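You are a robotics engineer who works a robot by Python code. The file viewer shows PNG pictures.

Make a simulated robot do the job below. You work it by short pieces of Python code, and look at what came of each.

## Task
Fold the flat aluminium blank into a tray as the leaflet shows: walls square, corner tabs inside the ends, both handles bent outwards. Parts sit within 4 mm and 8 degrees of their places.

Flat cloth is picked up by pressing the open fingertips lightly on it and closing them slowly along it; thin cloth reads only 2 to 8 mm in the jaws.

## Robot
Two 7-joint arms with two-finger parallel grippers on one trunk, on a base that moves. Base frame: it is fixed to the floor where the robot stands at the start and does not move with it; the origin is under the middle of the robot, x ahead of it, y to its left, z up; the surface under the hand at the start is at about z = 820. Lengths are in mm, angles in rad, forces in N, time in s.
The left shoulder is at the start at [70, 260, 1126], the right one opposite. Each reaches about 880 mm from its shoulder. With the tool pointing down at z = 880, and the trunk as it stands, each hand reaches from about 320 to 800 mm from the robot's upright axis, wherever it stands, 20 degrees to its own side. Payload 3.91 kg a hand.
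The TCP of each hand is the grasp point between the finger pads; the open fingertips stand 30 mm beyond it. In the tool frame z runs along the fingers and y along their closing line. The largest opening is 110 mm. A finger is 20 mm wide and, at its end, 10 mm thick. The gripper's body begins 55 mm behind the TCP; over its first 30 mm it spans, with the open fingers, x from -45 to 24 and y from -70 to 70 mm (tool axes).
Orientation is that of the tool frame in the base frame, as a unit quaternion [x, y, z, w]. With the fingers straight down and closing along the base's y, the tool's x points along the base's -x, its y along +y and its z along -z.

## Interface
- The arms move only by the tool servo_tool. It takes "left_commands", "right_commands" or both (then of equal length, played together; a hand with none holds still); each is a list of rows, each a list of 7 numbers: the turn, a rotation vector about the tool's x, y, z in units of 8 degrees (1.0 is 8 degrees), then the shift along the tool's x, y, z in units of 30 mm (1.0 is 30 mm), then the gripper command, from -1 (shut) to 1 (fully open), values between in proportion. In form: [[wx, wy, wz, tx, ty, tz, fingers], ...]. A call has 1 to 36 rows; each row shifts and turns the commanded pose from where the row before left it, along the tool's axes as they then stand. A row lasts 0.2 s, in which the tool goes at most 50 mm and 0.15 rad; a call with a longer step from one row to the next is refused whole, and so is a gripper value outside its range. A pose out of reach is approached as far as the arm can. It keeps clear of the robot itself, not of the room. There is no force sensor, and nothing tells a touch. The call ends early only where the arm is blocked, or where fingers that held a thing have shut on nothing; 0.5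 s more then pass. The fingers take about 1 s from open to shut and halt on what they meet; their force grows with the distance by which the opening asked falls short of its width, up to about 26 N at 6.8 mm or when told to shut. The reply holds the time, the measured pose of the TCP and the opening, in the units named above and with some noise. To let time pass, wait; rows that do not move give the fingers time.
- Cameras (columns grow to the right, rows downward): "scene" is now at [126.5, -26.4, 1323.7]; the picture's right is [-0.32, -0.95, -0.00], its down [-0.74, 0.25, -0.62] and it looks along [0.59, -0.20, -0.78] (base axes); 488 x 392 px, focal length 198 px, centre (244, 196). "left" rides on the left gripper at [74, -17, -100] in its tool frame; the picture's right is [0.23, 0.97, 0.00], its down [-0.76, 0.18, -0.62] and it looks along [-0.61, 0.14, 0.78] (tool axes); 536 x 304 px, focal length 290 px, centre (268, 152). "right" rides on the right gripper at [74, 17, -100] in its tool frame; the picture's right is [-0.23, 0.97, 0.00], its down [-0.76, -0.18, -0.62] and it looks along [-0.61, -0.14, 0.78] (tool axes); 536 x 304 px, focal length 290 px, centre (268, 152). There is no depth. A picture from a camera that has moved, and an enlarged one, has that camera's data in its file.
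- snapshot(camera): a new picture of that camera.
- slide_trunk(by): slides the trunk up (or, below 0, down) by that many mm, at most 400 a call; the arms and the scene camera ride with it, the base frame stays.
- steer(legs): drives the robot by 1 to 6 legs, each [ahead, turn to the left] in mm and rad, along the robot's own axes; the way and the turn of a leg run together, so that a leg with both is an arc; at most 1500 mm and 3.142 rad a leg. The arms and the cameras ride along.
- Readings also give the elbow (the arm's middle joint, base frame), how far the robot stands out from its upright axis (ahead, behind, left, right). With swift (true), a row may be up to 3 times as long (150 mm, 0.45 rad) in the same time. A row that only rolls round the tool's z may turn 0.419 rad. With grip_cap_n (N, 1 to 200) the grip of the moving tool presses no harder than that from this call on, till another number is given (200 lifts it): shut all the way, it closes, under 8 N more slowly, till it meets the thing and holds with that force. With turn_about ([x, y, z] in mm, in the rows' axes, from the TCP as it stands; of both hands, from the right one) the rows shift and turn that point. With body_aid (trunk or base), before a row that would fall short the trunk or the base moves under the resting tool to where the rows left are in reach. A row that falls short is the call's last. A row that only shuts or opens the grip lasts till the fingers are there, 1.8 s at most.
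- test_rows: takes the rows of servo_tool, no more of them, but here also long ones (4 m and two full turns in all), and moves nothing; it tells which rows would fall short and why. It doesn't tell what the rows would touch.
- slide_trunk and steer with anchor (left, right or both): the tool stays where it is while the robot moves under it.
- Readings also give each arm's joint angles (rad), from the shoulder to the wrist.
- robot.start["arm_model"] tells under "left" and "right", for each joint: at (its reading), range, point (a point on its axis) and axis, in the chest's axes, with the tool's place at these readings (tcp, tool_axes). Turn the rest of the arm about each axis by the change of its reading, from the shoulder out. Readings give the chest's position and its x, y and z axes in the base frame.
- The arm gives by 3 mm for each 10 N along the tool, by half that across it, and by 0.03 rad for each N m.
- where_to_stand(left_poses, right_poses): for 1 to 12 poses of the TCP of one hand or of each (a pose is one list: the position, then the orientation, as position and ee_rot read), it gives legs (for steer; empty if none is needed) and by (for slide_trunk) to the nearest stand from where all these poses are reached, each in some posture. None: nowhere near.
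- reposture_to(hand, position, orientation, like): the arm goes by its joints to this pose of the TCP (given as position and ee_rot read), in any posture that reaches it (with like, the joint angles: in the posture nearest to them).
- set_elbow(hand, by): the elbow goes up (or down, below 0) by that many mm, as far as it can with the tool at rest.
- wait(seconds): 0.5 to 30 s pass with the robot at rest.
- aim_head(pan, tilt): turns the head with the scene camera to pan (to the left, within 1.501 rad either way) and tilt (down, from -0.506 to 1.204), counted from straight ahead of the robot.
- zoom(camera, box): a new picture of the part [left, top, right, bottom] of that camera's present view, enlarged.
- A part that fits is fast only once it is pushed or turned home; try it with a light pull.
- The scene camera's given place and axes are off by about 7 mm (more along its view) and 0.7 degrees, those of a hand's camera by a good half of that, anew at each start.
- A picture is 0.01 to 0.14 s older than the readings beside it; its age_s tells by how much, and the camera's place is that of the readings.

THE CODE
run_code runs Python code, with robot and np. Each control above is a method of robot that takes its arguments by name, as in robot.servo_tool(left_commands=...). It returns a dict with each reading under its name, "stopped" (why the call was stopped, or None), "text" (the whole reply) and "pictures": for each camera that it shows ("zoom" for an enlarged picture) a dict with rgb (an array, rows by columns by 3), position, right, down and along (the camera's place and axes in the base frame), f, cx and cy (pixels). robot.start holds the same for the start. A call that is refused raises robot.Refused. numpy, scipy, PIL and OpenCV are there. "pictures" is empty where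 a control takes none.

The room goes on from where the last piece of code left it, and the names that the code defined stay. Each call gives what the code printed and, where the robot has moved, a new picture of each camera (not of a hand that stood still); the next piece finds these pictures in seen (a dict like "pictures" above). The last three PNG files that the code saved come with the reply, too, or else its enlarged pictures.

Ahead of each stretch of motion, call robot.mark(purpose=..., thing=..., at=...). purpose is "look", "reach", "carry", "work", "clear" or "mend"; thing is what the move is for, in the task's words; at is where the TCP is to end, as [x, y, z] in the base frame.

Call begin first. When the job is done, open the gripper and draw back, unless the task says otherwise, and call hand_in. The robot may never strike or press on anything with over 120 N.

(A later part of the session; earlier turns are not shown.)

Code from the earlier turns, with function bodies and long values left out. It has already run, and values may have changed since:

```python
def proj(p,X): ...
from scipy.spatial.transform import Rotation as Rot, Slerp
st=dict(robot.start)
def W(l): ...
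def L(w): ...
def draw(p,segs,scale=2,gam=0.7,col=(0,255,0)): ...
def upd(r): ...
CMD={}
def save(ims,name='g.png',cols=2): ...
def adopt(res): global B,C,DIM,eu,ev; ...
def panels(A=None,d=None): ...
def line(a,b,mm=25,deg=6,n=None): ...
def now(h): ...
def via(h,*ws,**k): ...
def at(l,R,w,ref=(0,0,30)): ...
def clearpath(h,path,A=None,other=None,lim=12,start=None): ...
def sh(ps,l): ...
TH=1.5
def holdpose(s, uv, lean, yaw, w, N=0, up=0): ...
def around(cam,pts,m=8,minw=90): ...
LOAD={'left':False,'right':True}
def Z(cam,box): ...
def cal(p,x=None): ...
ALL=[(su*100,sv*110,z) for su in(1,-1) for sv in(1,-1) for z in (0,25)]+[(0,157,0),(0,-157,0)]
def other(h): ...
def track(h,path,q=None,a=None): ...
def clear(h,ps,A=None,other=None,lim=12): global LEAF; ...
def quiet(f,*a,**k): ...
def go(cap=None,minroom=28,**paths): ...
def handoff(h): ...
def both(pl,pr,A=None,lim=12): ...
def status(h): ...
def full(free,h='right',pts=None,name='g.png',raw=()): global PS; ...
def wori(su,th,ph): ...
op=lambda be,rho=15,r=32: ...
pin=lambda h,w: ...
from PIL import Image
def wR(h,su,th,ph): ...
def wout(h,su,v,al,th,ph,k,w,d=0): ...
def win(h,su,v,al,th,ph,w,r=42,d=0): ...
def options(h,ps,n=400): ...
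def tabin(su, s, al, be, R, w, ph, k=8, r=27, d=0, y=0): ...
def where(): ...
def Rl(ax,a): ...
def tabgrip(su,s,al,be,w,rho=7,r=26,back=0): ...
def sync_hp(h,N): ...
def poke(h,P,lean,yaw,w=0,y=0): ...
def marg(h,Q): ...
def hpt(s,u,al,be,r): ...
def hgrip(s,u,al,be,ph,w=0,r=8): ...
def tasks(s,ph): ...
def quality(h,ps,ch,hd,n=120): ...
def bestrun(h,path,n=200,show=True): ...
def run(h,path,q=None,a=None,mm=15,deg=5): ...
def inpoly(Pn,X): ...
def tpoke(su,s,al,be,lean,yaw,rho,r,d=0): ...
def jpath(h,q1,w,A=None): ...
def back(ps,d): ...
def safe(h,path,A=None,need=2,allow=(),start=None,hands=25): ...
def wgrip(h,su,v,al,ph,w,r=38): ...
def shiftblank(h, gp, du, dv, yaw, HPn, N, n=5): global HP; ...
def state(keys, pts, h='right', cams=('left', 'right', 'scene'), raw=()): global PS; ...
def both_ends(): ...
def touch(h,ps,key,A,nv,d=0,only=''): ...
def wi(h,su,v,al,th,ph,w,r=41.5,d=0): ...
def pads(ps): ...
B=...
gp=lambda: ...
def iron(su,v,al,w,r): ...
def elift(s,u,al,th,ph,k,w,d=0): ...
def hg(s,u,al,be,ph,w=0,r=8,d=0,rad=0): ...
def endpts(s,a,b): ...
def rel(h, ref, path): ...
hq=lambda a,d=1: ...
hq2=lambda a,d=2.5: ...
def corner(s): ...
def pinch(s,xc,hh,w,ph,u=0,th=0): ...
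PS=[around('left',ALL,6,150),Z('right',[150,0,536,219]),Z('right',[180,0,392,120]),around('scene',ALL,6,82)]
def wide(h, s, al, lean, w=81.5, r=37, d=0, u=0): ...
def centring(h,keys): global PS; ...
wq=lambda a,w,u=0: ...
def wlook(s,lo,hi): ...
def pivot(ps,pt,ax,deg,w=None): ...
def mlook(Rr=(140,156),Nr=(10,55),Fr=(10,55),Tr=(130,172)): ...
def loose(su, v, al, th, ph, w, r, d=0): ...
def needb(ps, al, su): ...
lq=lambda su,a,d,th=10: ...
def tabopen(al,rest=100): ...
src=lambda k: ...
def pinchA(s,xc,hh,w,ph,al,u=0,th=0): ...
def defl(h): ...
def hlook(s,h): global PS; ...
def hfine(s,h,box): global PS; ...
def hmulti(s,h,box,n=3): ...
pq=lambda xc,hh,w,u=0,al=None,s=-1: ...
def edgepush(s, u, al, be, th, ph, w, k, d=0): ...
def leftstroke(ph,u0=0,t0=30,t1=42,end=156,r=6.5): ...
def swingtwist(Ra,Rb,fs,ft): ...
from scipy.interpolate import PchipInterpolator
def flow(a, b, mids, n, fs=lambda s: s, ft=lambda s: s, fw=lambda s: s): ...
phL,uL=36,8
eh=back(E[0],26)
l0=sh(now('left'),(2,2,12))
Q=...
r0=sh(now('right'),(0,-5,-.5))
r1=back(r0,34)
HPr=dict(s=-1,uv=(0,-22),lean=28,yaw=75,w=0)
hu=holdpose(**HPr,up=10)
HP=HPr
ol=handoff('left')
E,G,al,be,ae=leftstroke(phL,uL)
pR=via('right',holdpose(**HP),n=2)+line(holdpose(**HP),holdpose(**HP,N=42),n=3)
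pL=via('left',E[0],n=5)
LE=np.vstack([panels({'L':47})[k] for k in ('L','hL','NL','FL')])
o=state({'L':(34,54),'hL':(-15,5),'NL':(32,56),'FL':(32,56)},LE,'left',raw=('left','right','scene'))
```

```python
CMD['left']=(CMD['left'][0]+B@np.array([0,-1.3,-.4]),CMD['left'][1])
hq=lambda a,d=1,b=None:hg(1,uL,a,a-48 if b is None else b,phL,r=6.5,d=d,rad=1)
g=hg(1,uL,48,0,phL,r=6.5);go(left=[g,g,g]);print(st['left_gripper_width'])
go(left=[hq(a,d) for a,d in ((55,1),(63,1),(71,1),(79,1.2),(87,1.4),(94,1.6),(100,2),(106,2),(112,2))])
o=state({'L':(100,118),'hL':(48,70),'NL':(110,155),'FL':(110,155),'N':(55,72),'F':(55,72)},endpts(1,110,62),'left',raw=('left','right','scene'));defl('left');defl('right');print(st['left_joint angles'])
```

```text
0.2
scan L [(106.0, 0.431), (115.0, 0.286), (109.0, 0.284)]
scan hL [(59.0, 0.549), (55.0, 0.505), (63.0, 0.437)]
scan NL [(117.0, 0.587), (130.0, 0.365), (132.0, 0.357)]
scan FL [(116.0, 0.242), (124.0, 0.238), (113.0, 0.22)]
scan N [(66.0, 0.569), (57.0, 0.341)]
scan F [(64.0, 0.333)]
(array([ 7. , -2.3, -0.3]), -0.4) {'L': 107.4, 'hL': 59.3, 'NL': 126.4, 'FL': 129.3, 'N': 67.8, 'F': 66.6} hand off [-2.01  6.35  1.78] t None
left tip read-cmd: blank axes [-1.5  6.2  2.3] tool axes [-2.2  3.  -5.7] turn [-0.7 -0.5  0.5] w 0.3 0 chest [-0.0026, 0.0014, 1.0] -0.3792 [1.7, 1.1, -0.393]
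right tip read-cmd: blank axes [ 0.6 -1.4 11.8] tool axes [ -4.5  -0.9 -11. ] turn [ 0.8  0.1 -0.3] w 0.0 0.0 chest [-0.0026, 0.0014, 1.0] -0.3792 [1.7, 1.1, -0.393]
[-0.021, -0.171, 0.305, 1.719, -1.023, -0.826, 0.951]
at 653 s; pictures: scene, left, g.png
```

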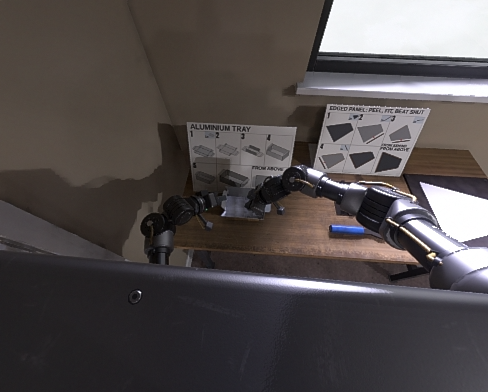

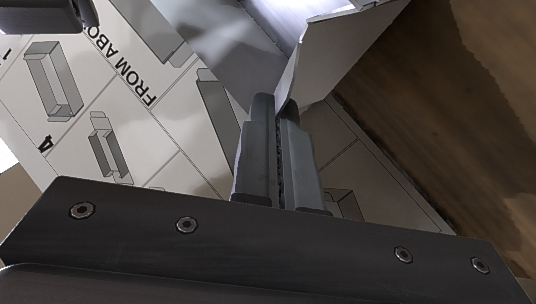

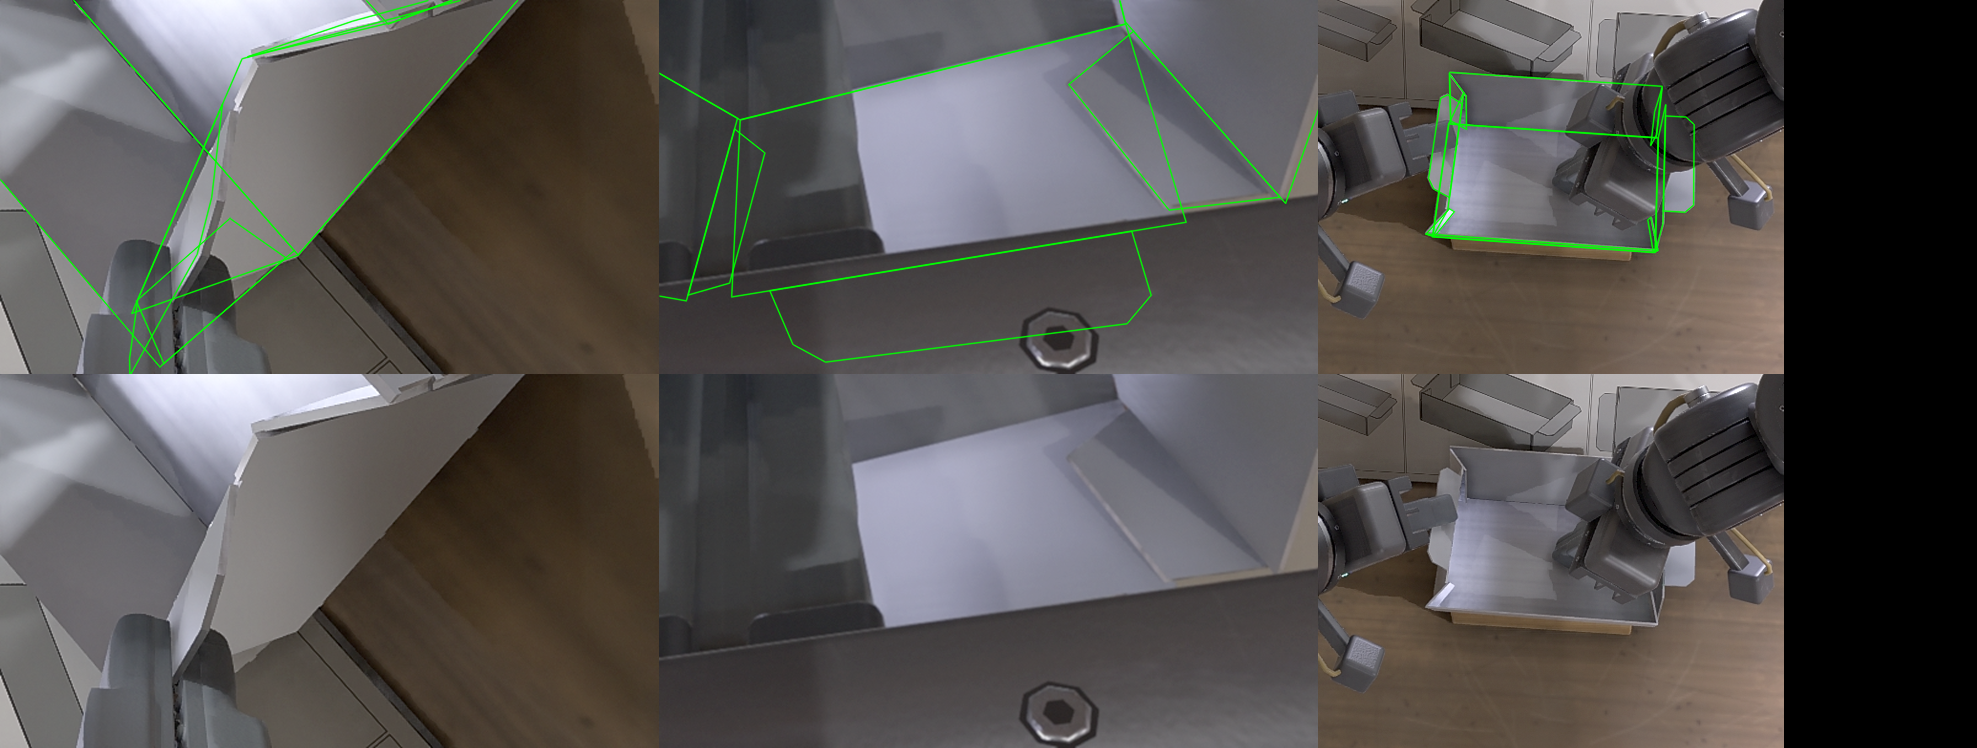

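```python
go(left=rel('left',hq(112,2),[hq(a,d) for a,d in ((118,2.5),(124,2.5),(130,2.5))]))
o=state({'L':(116,136),'hL':(66,88),'NL':(135,170),'FL':(135,170),'N':(55,72),'F':(55,72)},endpts(1,128,80),'left',raw=('left','right','scene'));defl('left');defl('right');print(st['left_joint angles'])
```

```text
scan L [(127.0, 0.575), (118.0, 0.349), (134.0, 0.321)]
scan hL [(82.0, 0.471), (78.0, 0.469), (68.0, 0.273)]
scan NL [(150.0, 0.589), (146.0, 0.495), (153.0, 0.465)]
scan FL [(161.0, 0.194), (163.0, 0.192), (148.0, 0.18)]
scan N [(61.0, 0.566), (63.0, 0.549), (65.0, 0.497)]
scan F [(63.0, 0.421)]
(array([ 7.3, -1.4, -0.3]), -0.5) {'L': 128.4, 'hL': 79.4, 'NL': 148.5, 'FL': 151.3, 'N': 61.4, 'F': 60.5} hand off [-1.92  4.01  2.07] t None
left tip read-cmd: blank axes [-2.   3.6  2.4] tool axes [-0.9  1.1 -4.6] turn [-0.2 -0.6  0.4] w 0.3 0 chest [-0.0032, 0.0008, 1.0] -0.3794 [1.7, 1.1, -0.393]
right tip read-cmd: blank axes [ 0.6 -1.4 11.9] tool axes [ -4.5  -1.  -11. ] turn [ 0.8 -0.1 -0.3] w 0.0 0.0 chest [-0.0032, 0.0008, 1.0] -0.3794 [1.7, 1.1, -0.393]
[-0.038, -0.152, 0.222, 1.686, -0.916, -0.78, 0.916]
at 655 s; pictures: scene, left, g.png
```

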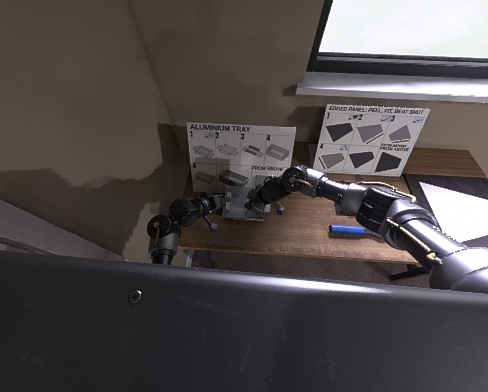

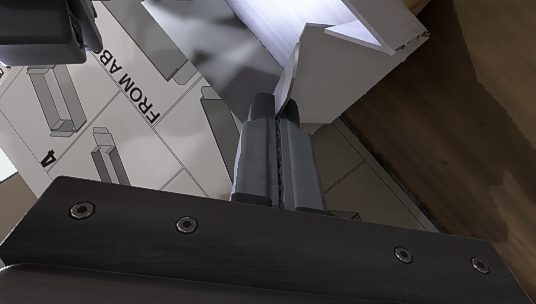

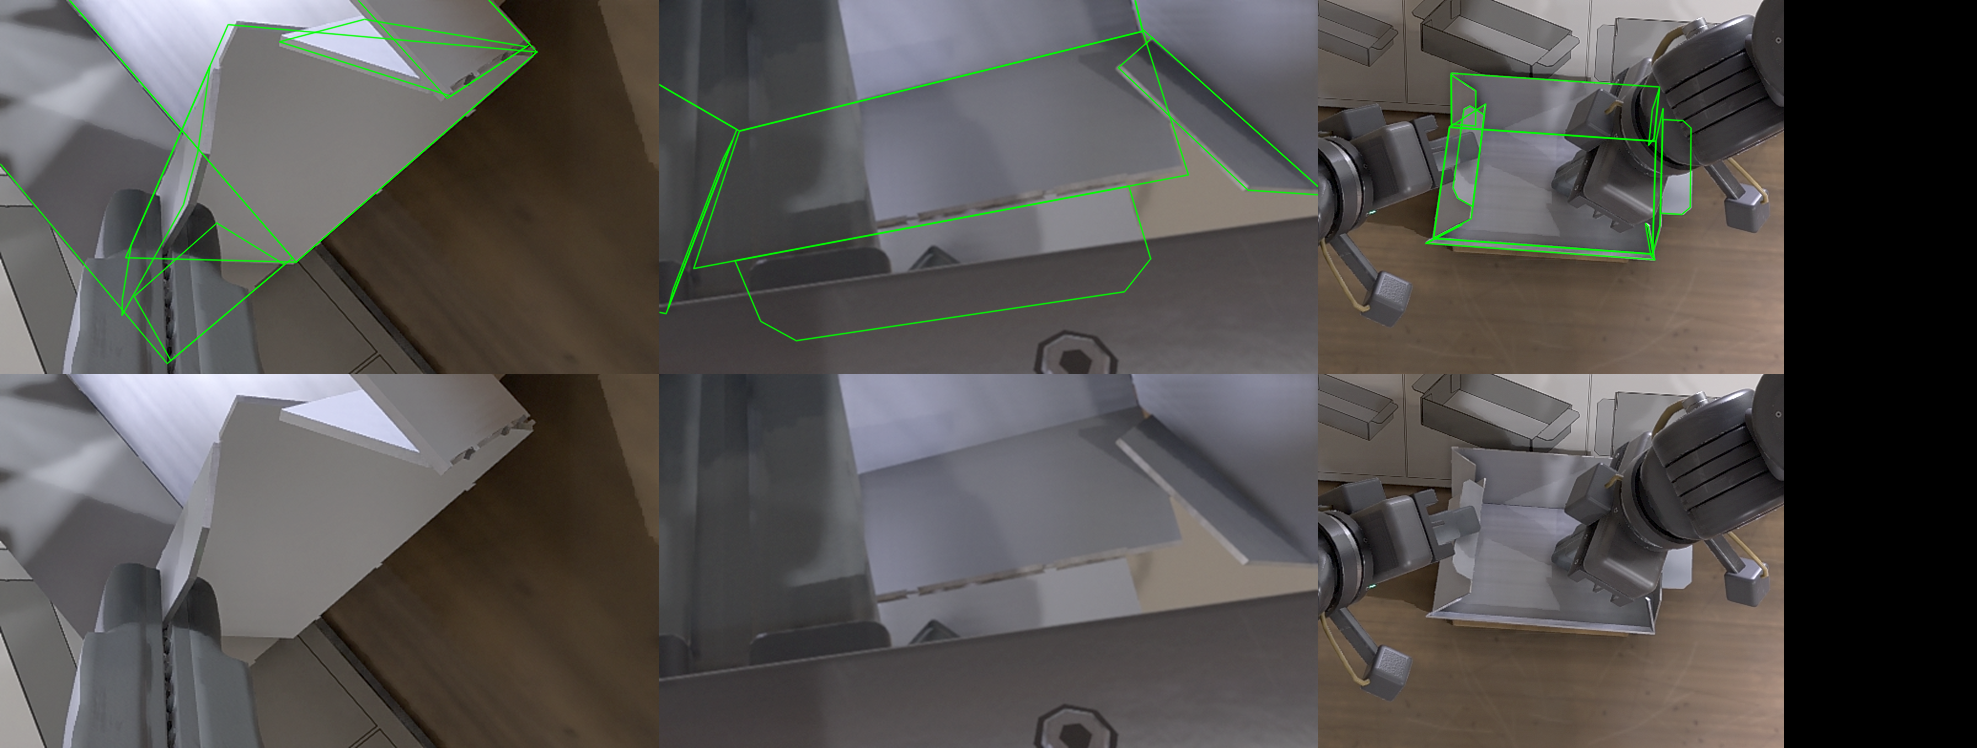

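```python
go(left=rel('left',hq(130,2.5),[hq(a,2.5) for a in (136,142,146,149.5)]))
def clook(lo,hi):
    global PS
    o=state({'L':(lo,hi),'hL':(lo-52,hi-46),'NL':(160,174),'FL':(160,174),'N':(54,66),'F':(54,66)},endpts(1,140,100),'left');im0=np.array(Image.open('g.png'))[:375];P=panels()
    ims=[draw(around(c_,P[k+'L'][1:2],0,w_),[],1.23 if c_!='scene' else .955) for c_,k,w_ in (('left','N',130),('right','N',90),('scene','F',60))]
    for k in 'NF':
        x=P[k+'L'][1];print(k+'L','corner',x.round(1),'at angle %.1f'%np.degrees(np.arctan2(x[2]+TH/2,abs(x[1])-DIM[1])))
    save([im0,np.hstack([i[:370] for i in ims])],'g.png',1);defl('left');return o
o=clook(143,155)
```

```text
scan L [(147.0, 0.695), (145.0, 0.619), (152.0, 0.527)]
scan hL [(99.0, 0.806), (103.0, 0.695), (96.0, 0.682)]
scan NL [(161.0, 0.649), (164.0, 0.606)]
scan FL [(165.0, 0.564)]
scan N [(60.0, 0.609), (63.0, 0.464)]
scan F [(62.0, 0.496)]
(array([ 6. , -2.1, -0.3]), -0.6) {'L': 145.1, 'hL': 96.4, 'NL': 162.3, 'FL': 163.1, 'N': 62.0, 'F': 59.4} hand off [-0.93  3.14  3.49] t None
NL corner [-47.7  59.5  11.1] at angle 154.2
FL corner [48.6 59.4 11.1] at angle 154.5
left tip read-cmd: blank axes [-1.5  2.9  4.7] tool axes [-2.  -1.  -5.3] turn [-0.4 -0.7  0.3] w 0.3 0 chest [-0.0033, 0.001, 1.0] -0.379 [1.7, 1.1, -0.393]
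at 656 s; pictures: scene, left, g.png
```

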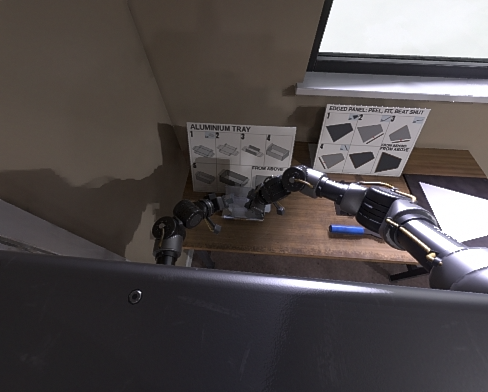

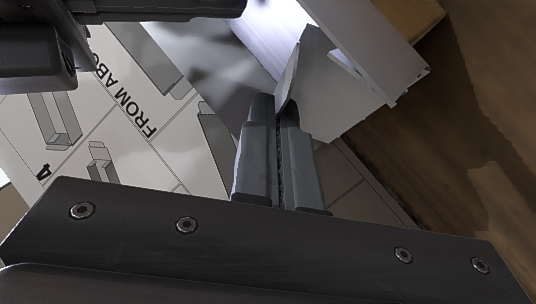

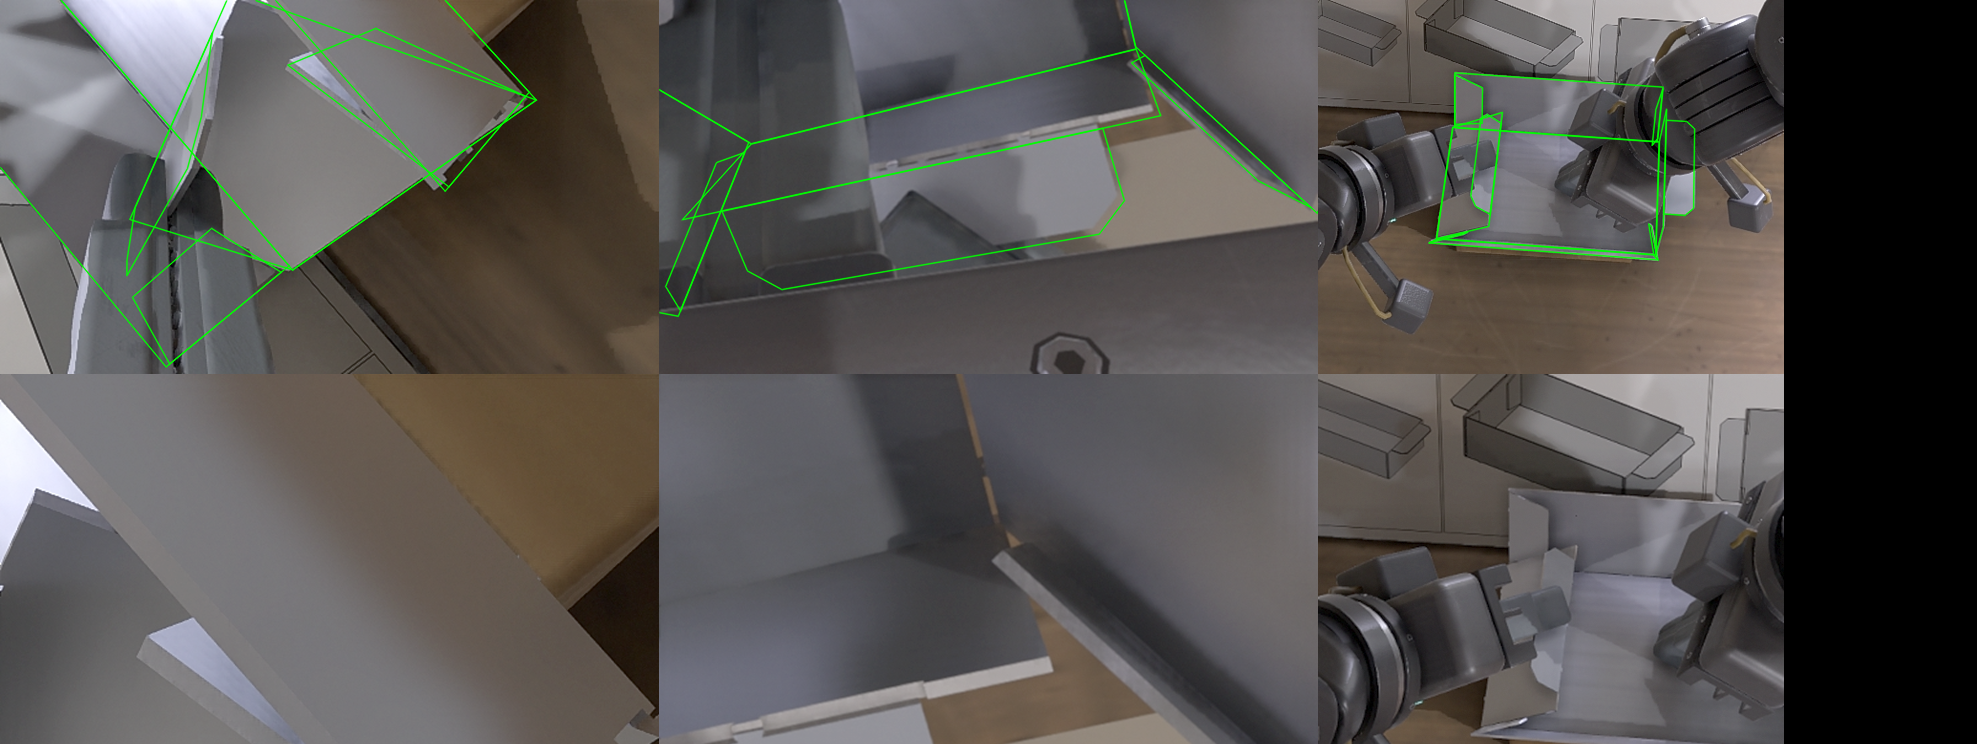

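```python
P=panels();pp=cal(dict(robot.snapshot(camera='right')['pictures']['right'],cam='right'))
uv=proj(pp,np.array([W(x) for x in [(-49.7,84.1,0),(-49.7,42,27),(0,84.1,0),(0,42,27)]]));print(uv.round(1))
BOXL=[325,135,415,186]
def wallview(al=None,sc=3.6):
    p=Z('right',BOXL);q=cal(p);segs=[]
    if al:
        a=np.radians(al);e=np.array([0,np.cos(a),np.sin(a)]);n=np.array([0,np.sin(a),-np.cos(a)]);H=np.array([0,DIM[1],-TH/2]);U=np.array([49.7,0,0])
        for k in (1,-1): segs+=[(W(H+50.3*e+k*.75*n-U),W(H+50.3*e+k*.75*n)),(W(H+50.3*e+k*.75*n-U),W(H+k*.75*n-U))]
        x=np.array([0,DIM[1]-.75/np.tan((np.pi-a)/2),0]);segs+=[(W(x),W(x-U)),(W((-49.3,84,0)),W((-49.3,0,0)))]
    return p,draw(q,segs,sc,gam=.6)
p,im=wallview(147);print(L(cal(p)['position']));save([im],'g.png',1)
```

```text
[[397.3 149. ]
 [403.8 167.3]
 [330.6 165.2]
 [319.6 185.7]]
[ -45.26 -130.32   79.55]
at 656 s; pictures: g.png
```

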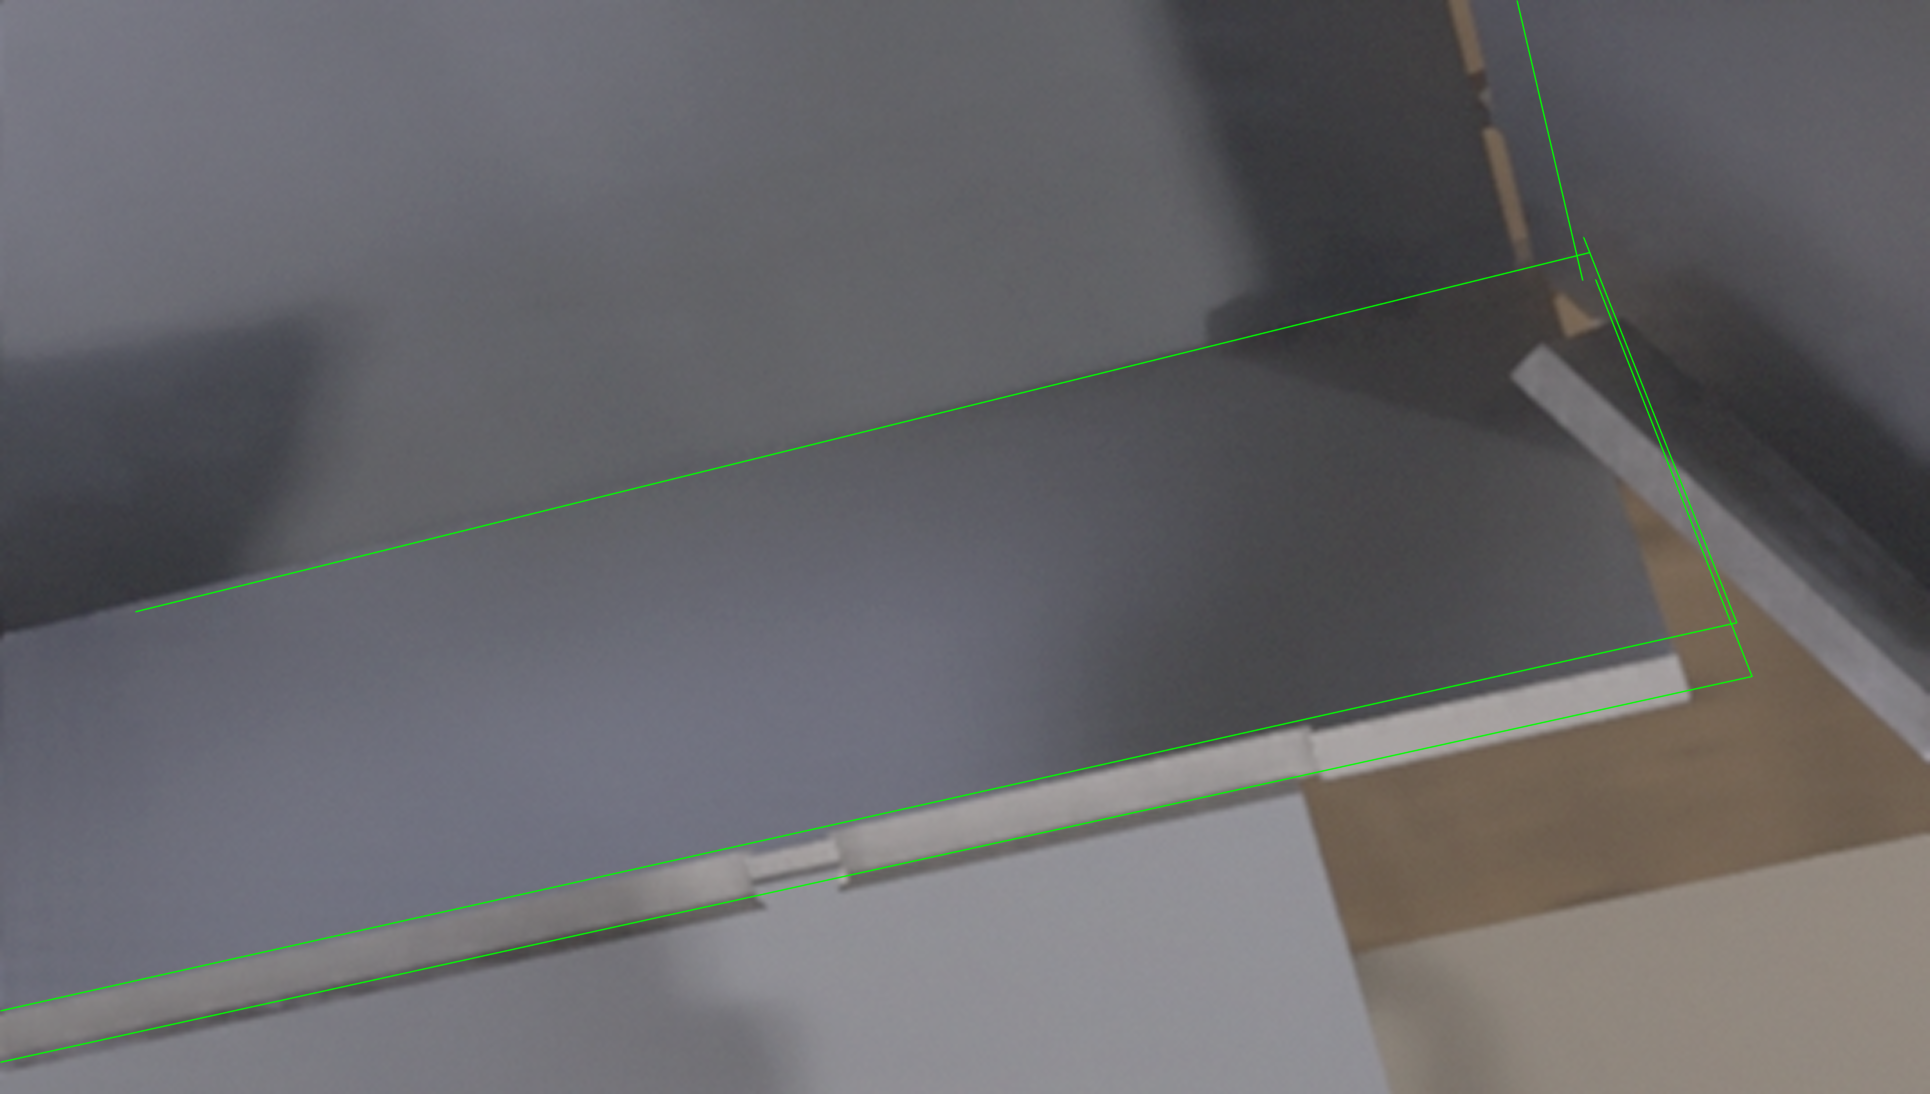

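```python
go(left=rel('left',hq(149.5,2.5),[hq(a,2.5) for a in (152.5,155.3)]))
p,im=wallview(152.5);defl('left');z=draw(Z('left',[300,25,400,82]),[],1.8,gam=.6);z2=draw(around('scene',[(49,59,10)],0,40),[],1.4,gam=.6);save([im[:900],np.hstack([z[:540],z2[:540]])],'g.png',1)
```

```text
left tip read-cmd: blank axes [-2.8  2.1  5.2] tool axes [-0.9 -1.9 -5.9] turn [ 0.1 -0.5  0.4] w 0.2 0 chest [-0.0032, 0.001, 1.0] -0.3792 [1.7, 1.1, -0.393]
at 657 s; pictures: scene, left, g.png
```

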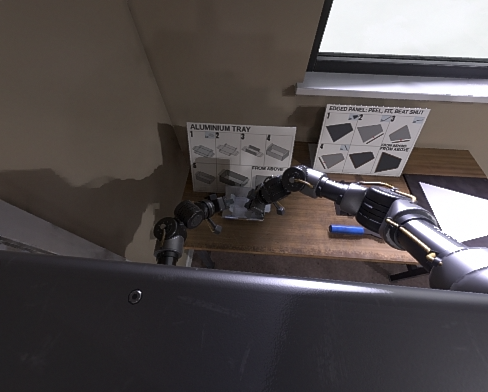

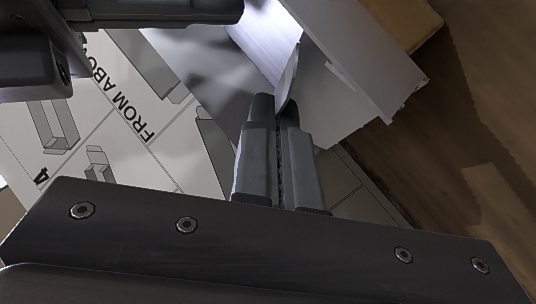

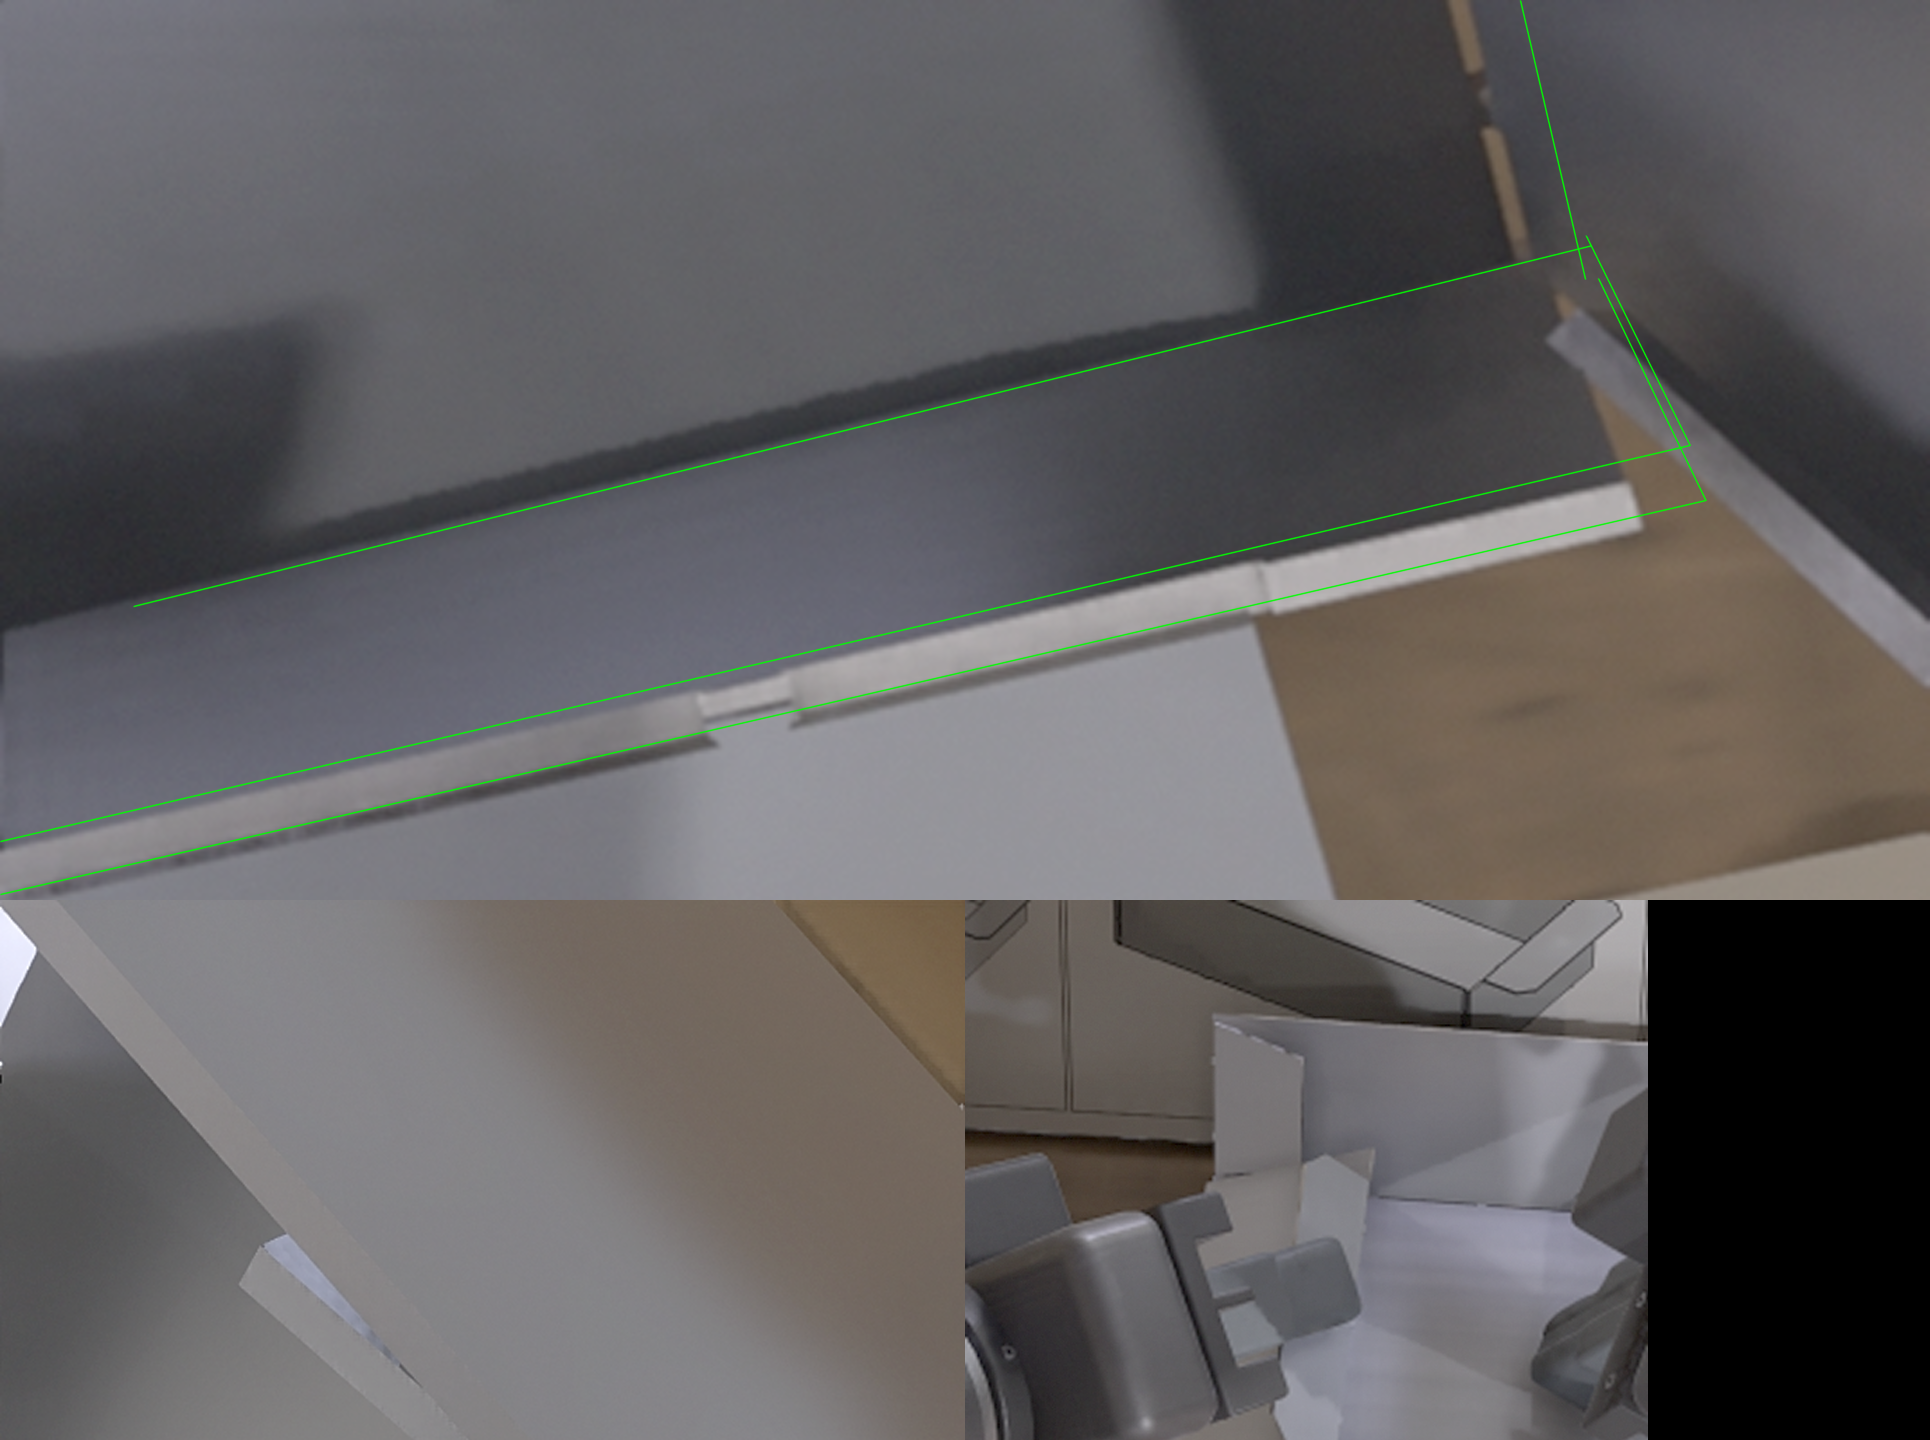

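```python
go(left=rel('left',hq(155.3,2.5),[hq(156.8,2.5),hq(158.1,2.5)]));upd(robot.wait(seconds=.8))
def wv(al):
    p,im=wallview(al);defl('left');z=draw(Z('left',[300,35,400,92]),[],1.8,gam=.6);z2=draw(around('scene',[(49,59,10)],0,40),[],1.4,gam=.6);save([im[:800],np.hstack([z[:540],z2[:540]])],'g.png',1)
wv(155)
```

```text
left tip read-cmd: blank axes [-2.2  2.5  2.8] tool axes [-0.4 -0.  -4.4] turn [ 0.1 -0.6  0.3] w 0.2 0 chest [-0.0031, 0.0007, 1.0] -0.3792 [1.7, 1.1, -0.393]
at 658 s; pictures: scene, left, g.png
```

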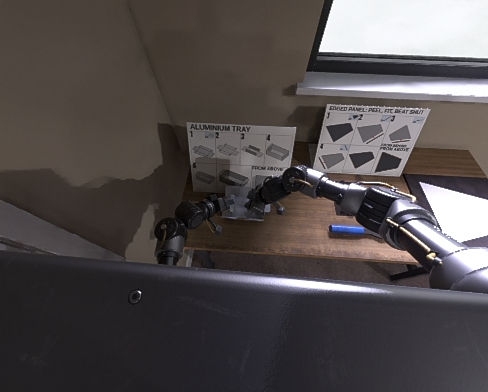

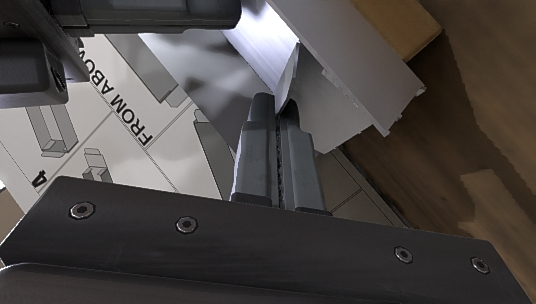

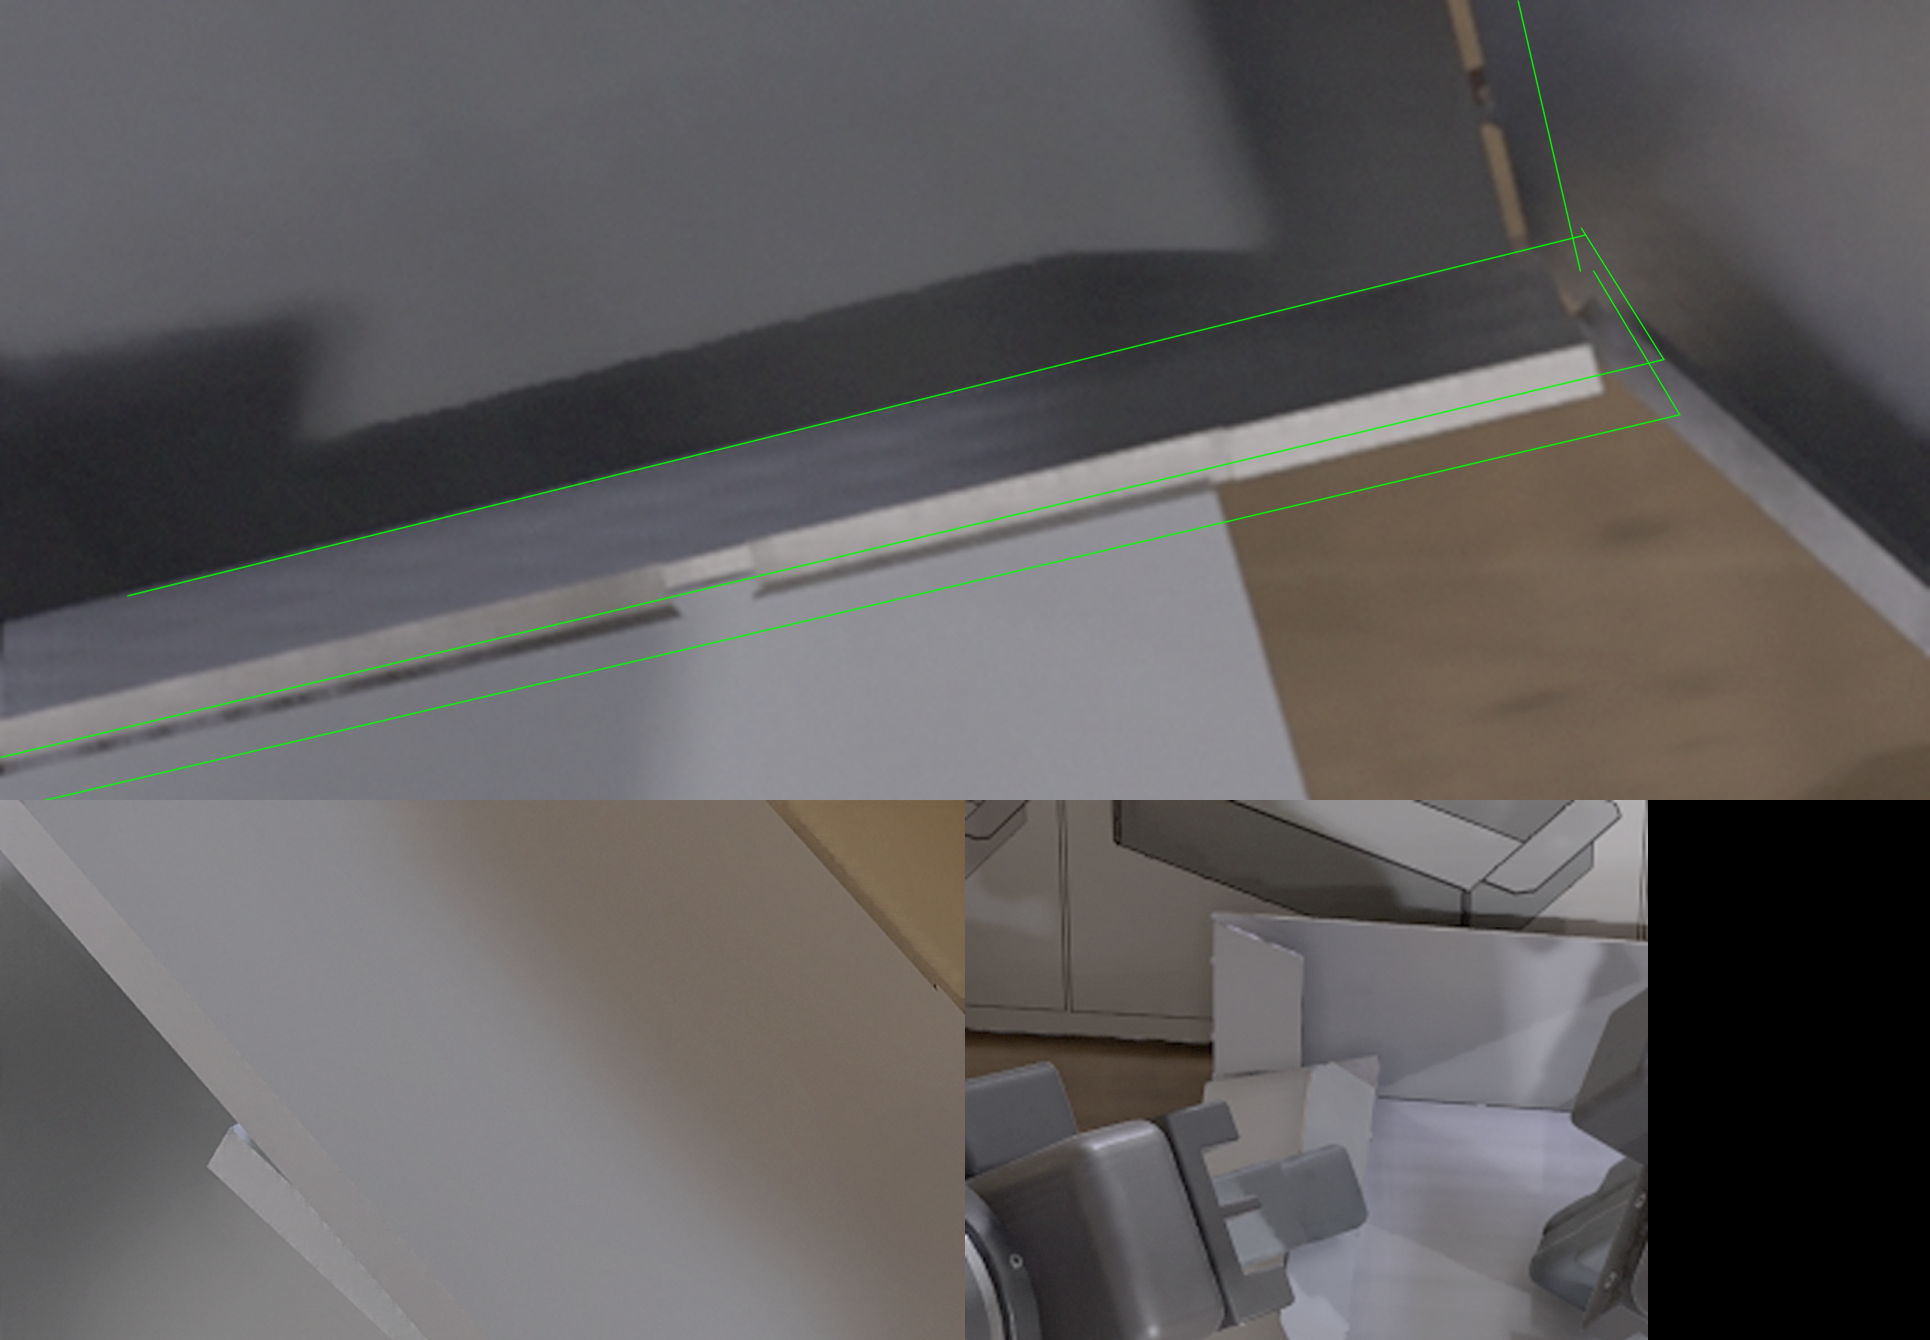

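```python
upd(robot.wait(seconds=1.5));wv(156.3);im0=np.array(Image.open('g.png'))
```

```text
left tip read-cmd: blank axes [-2.2  1.9  3.1] tool axes [-0.3 -0.6 -4.2] turn [ 0.  -0.5  0.4] w 0.2 0 chest [-0.0029, 0.0006, 1.0] -0.3792 [1.7, 1.1, -0.393]
at 660 s; pictures: scene, g.png
```

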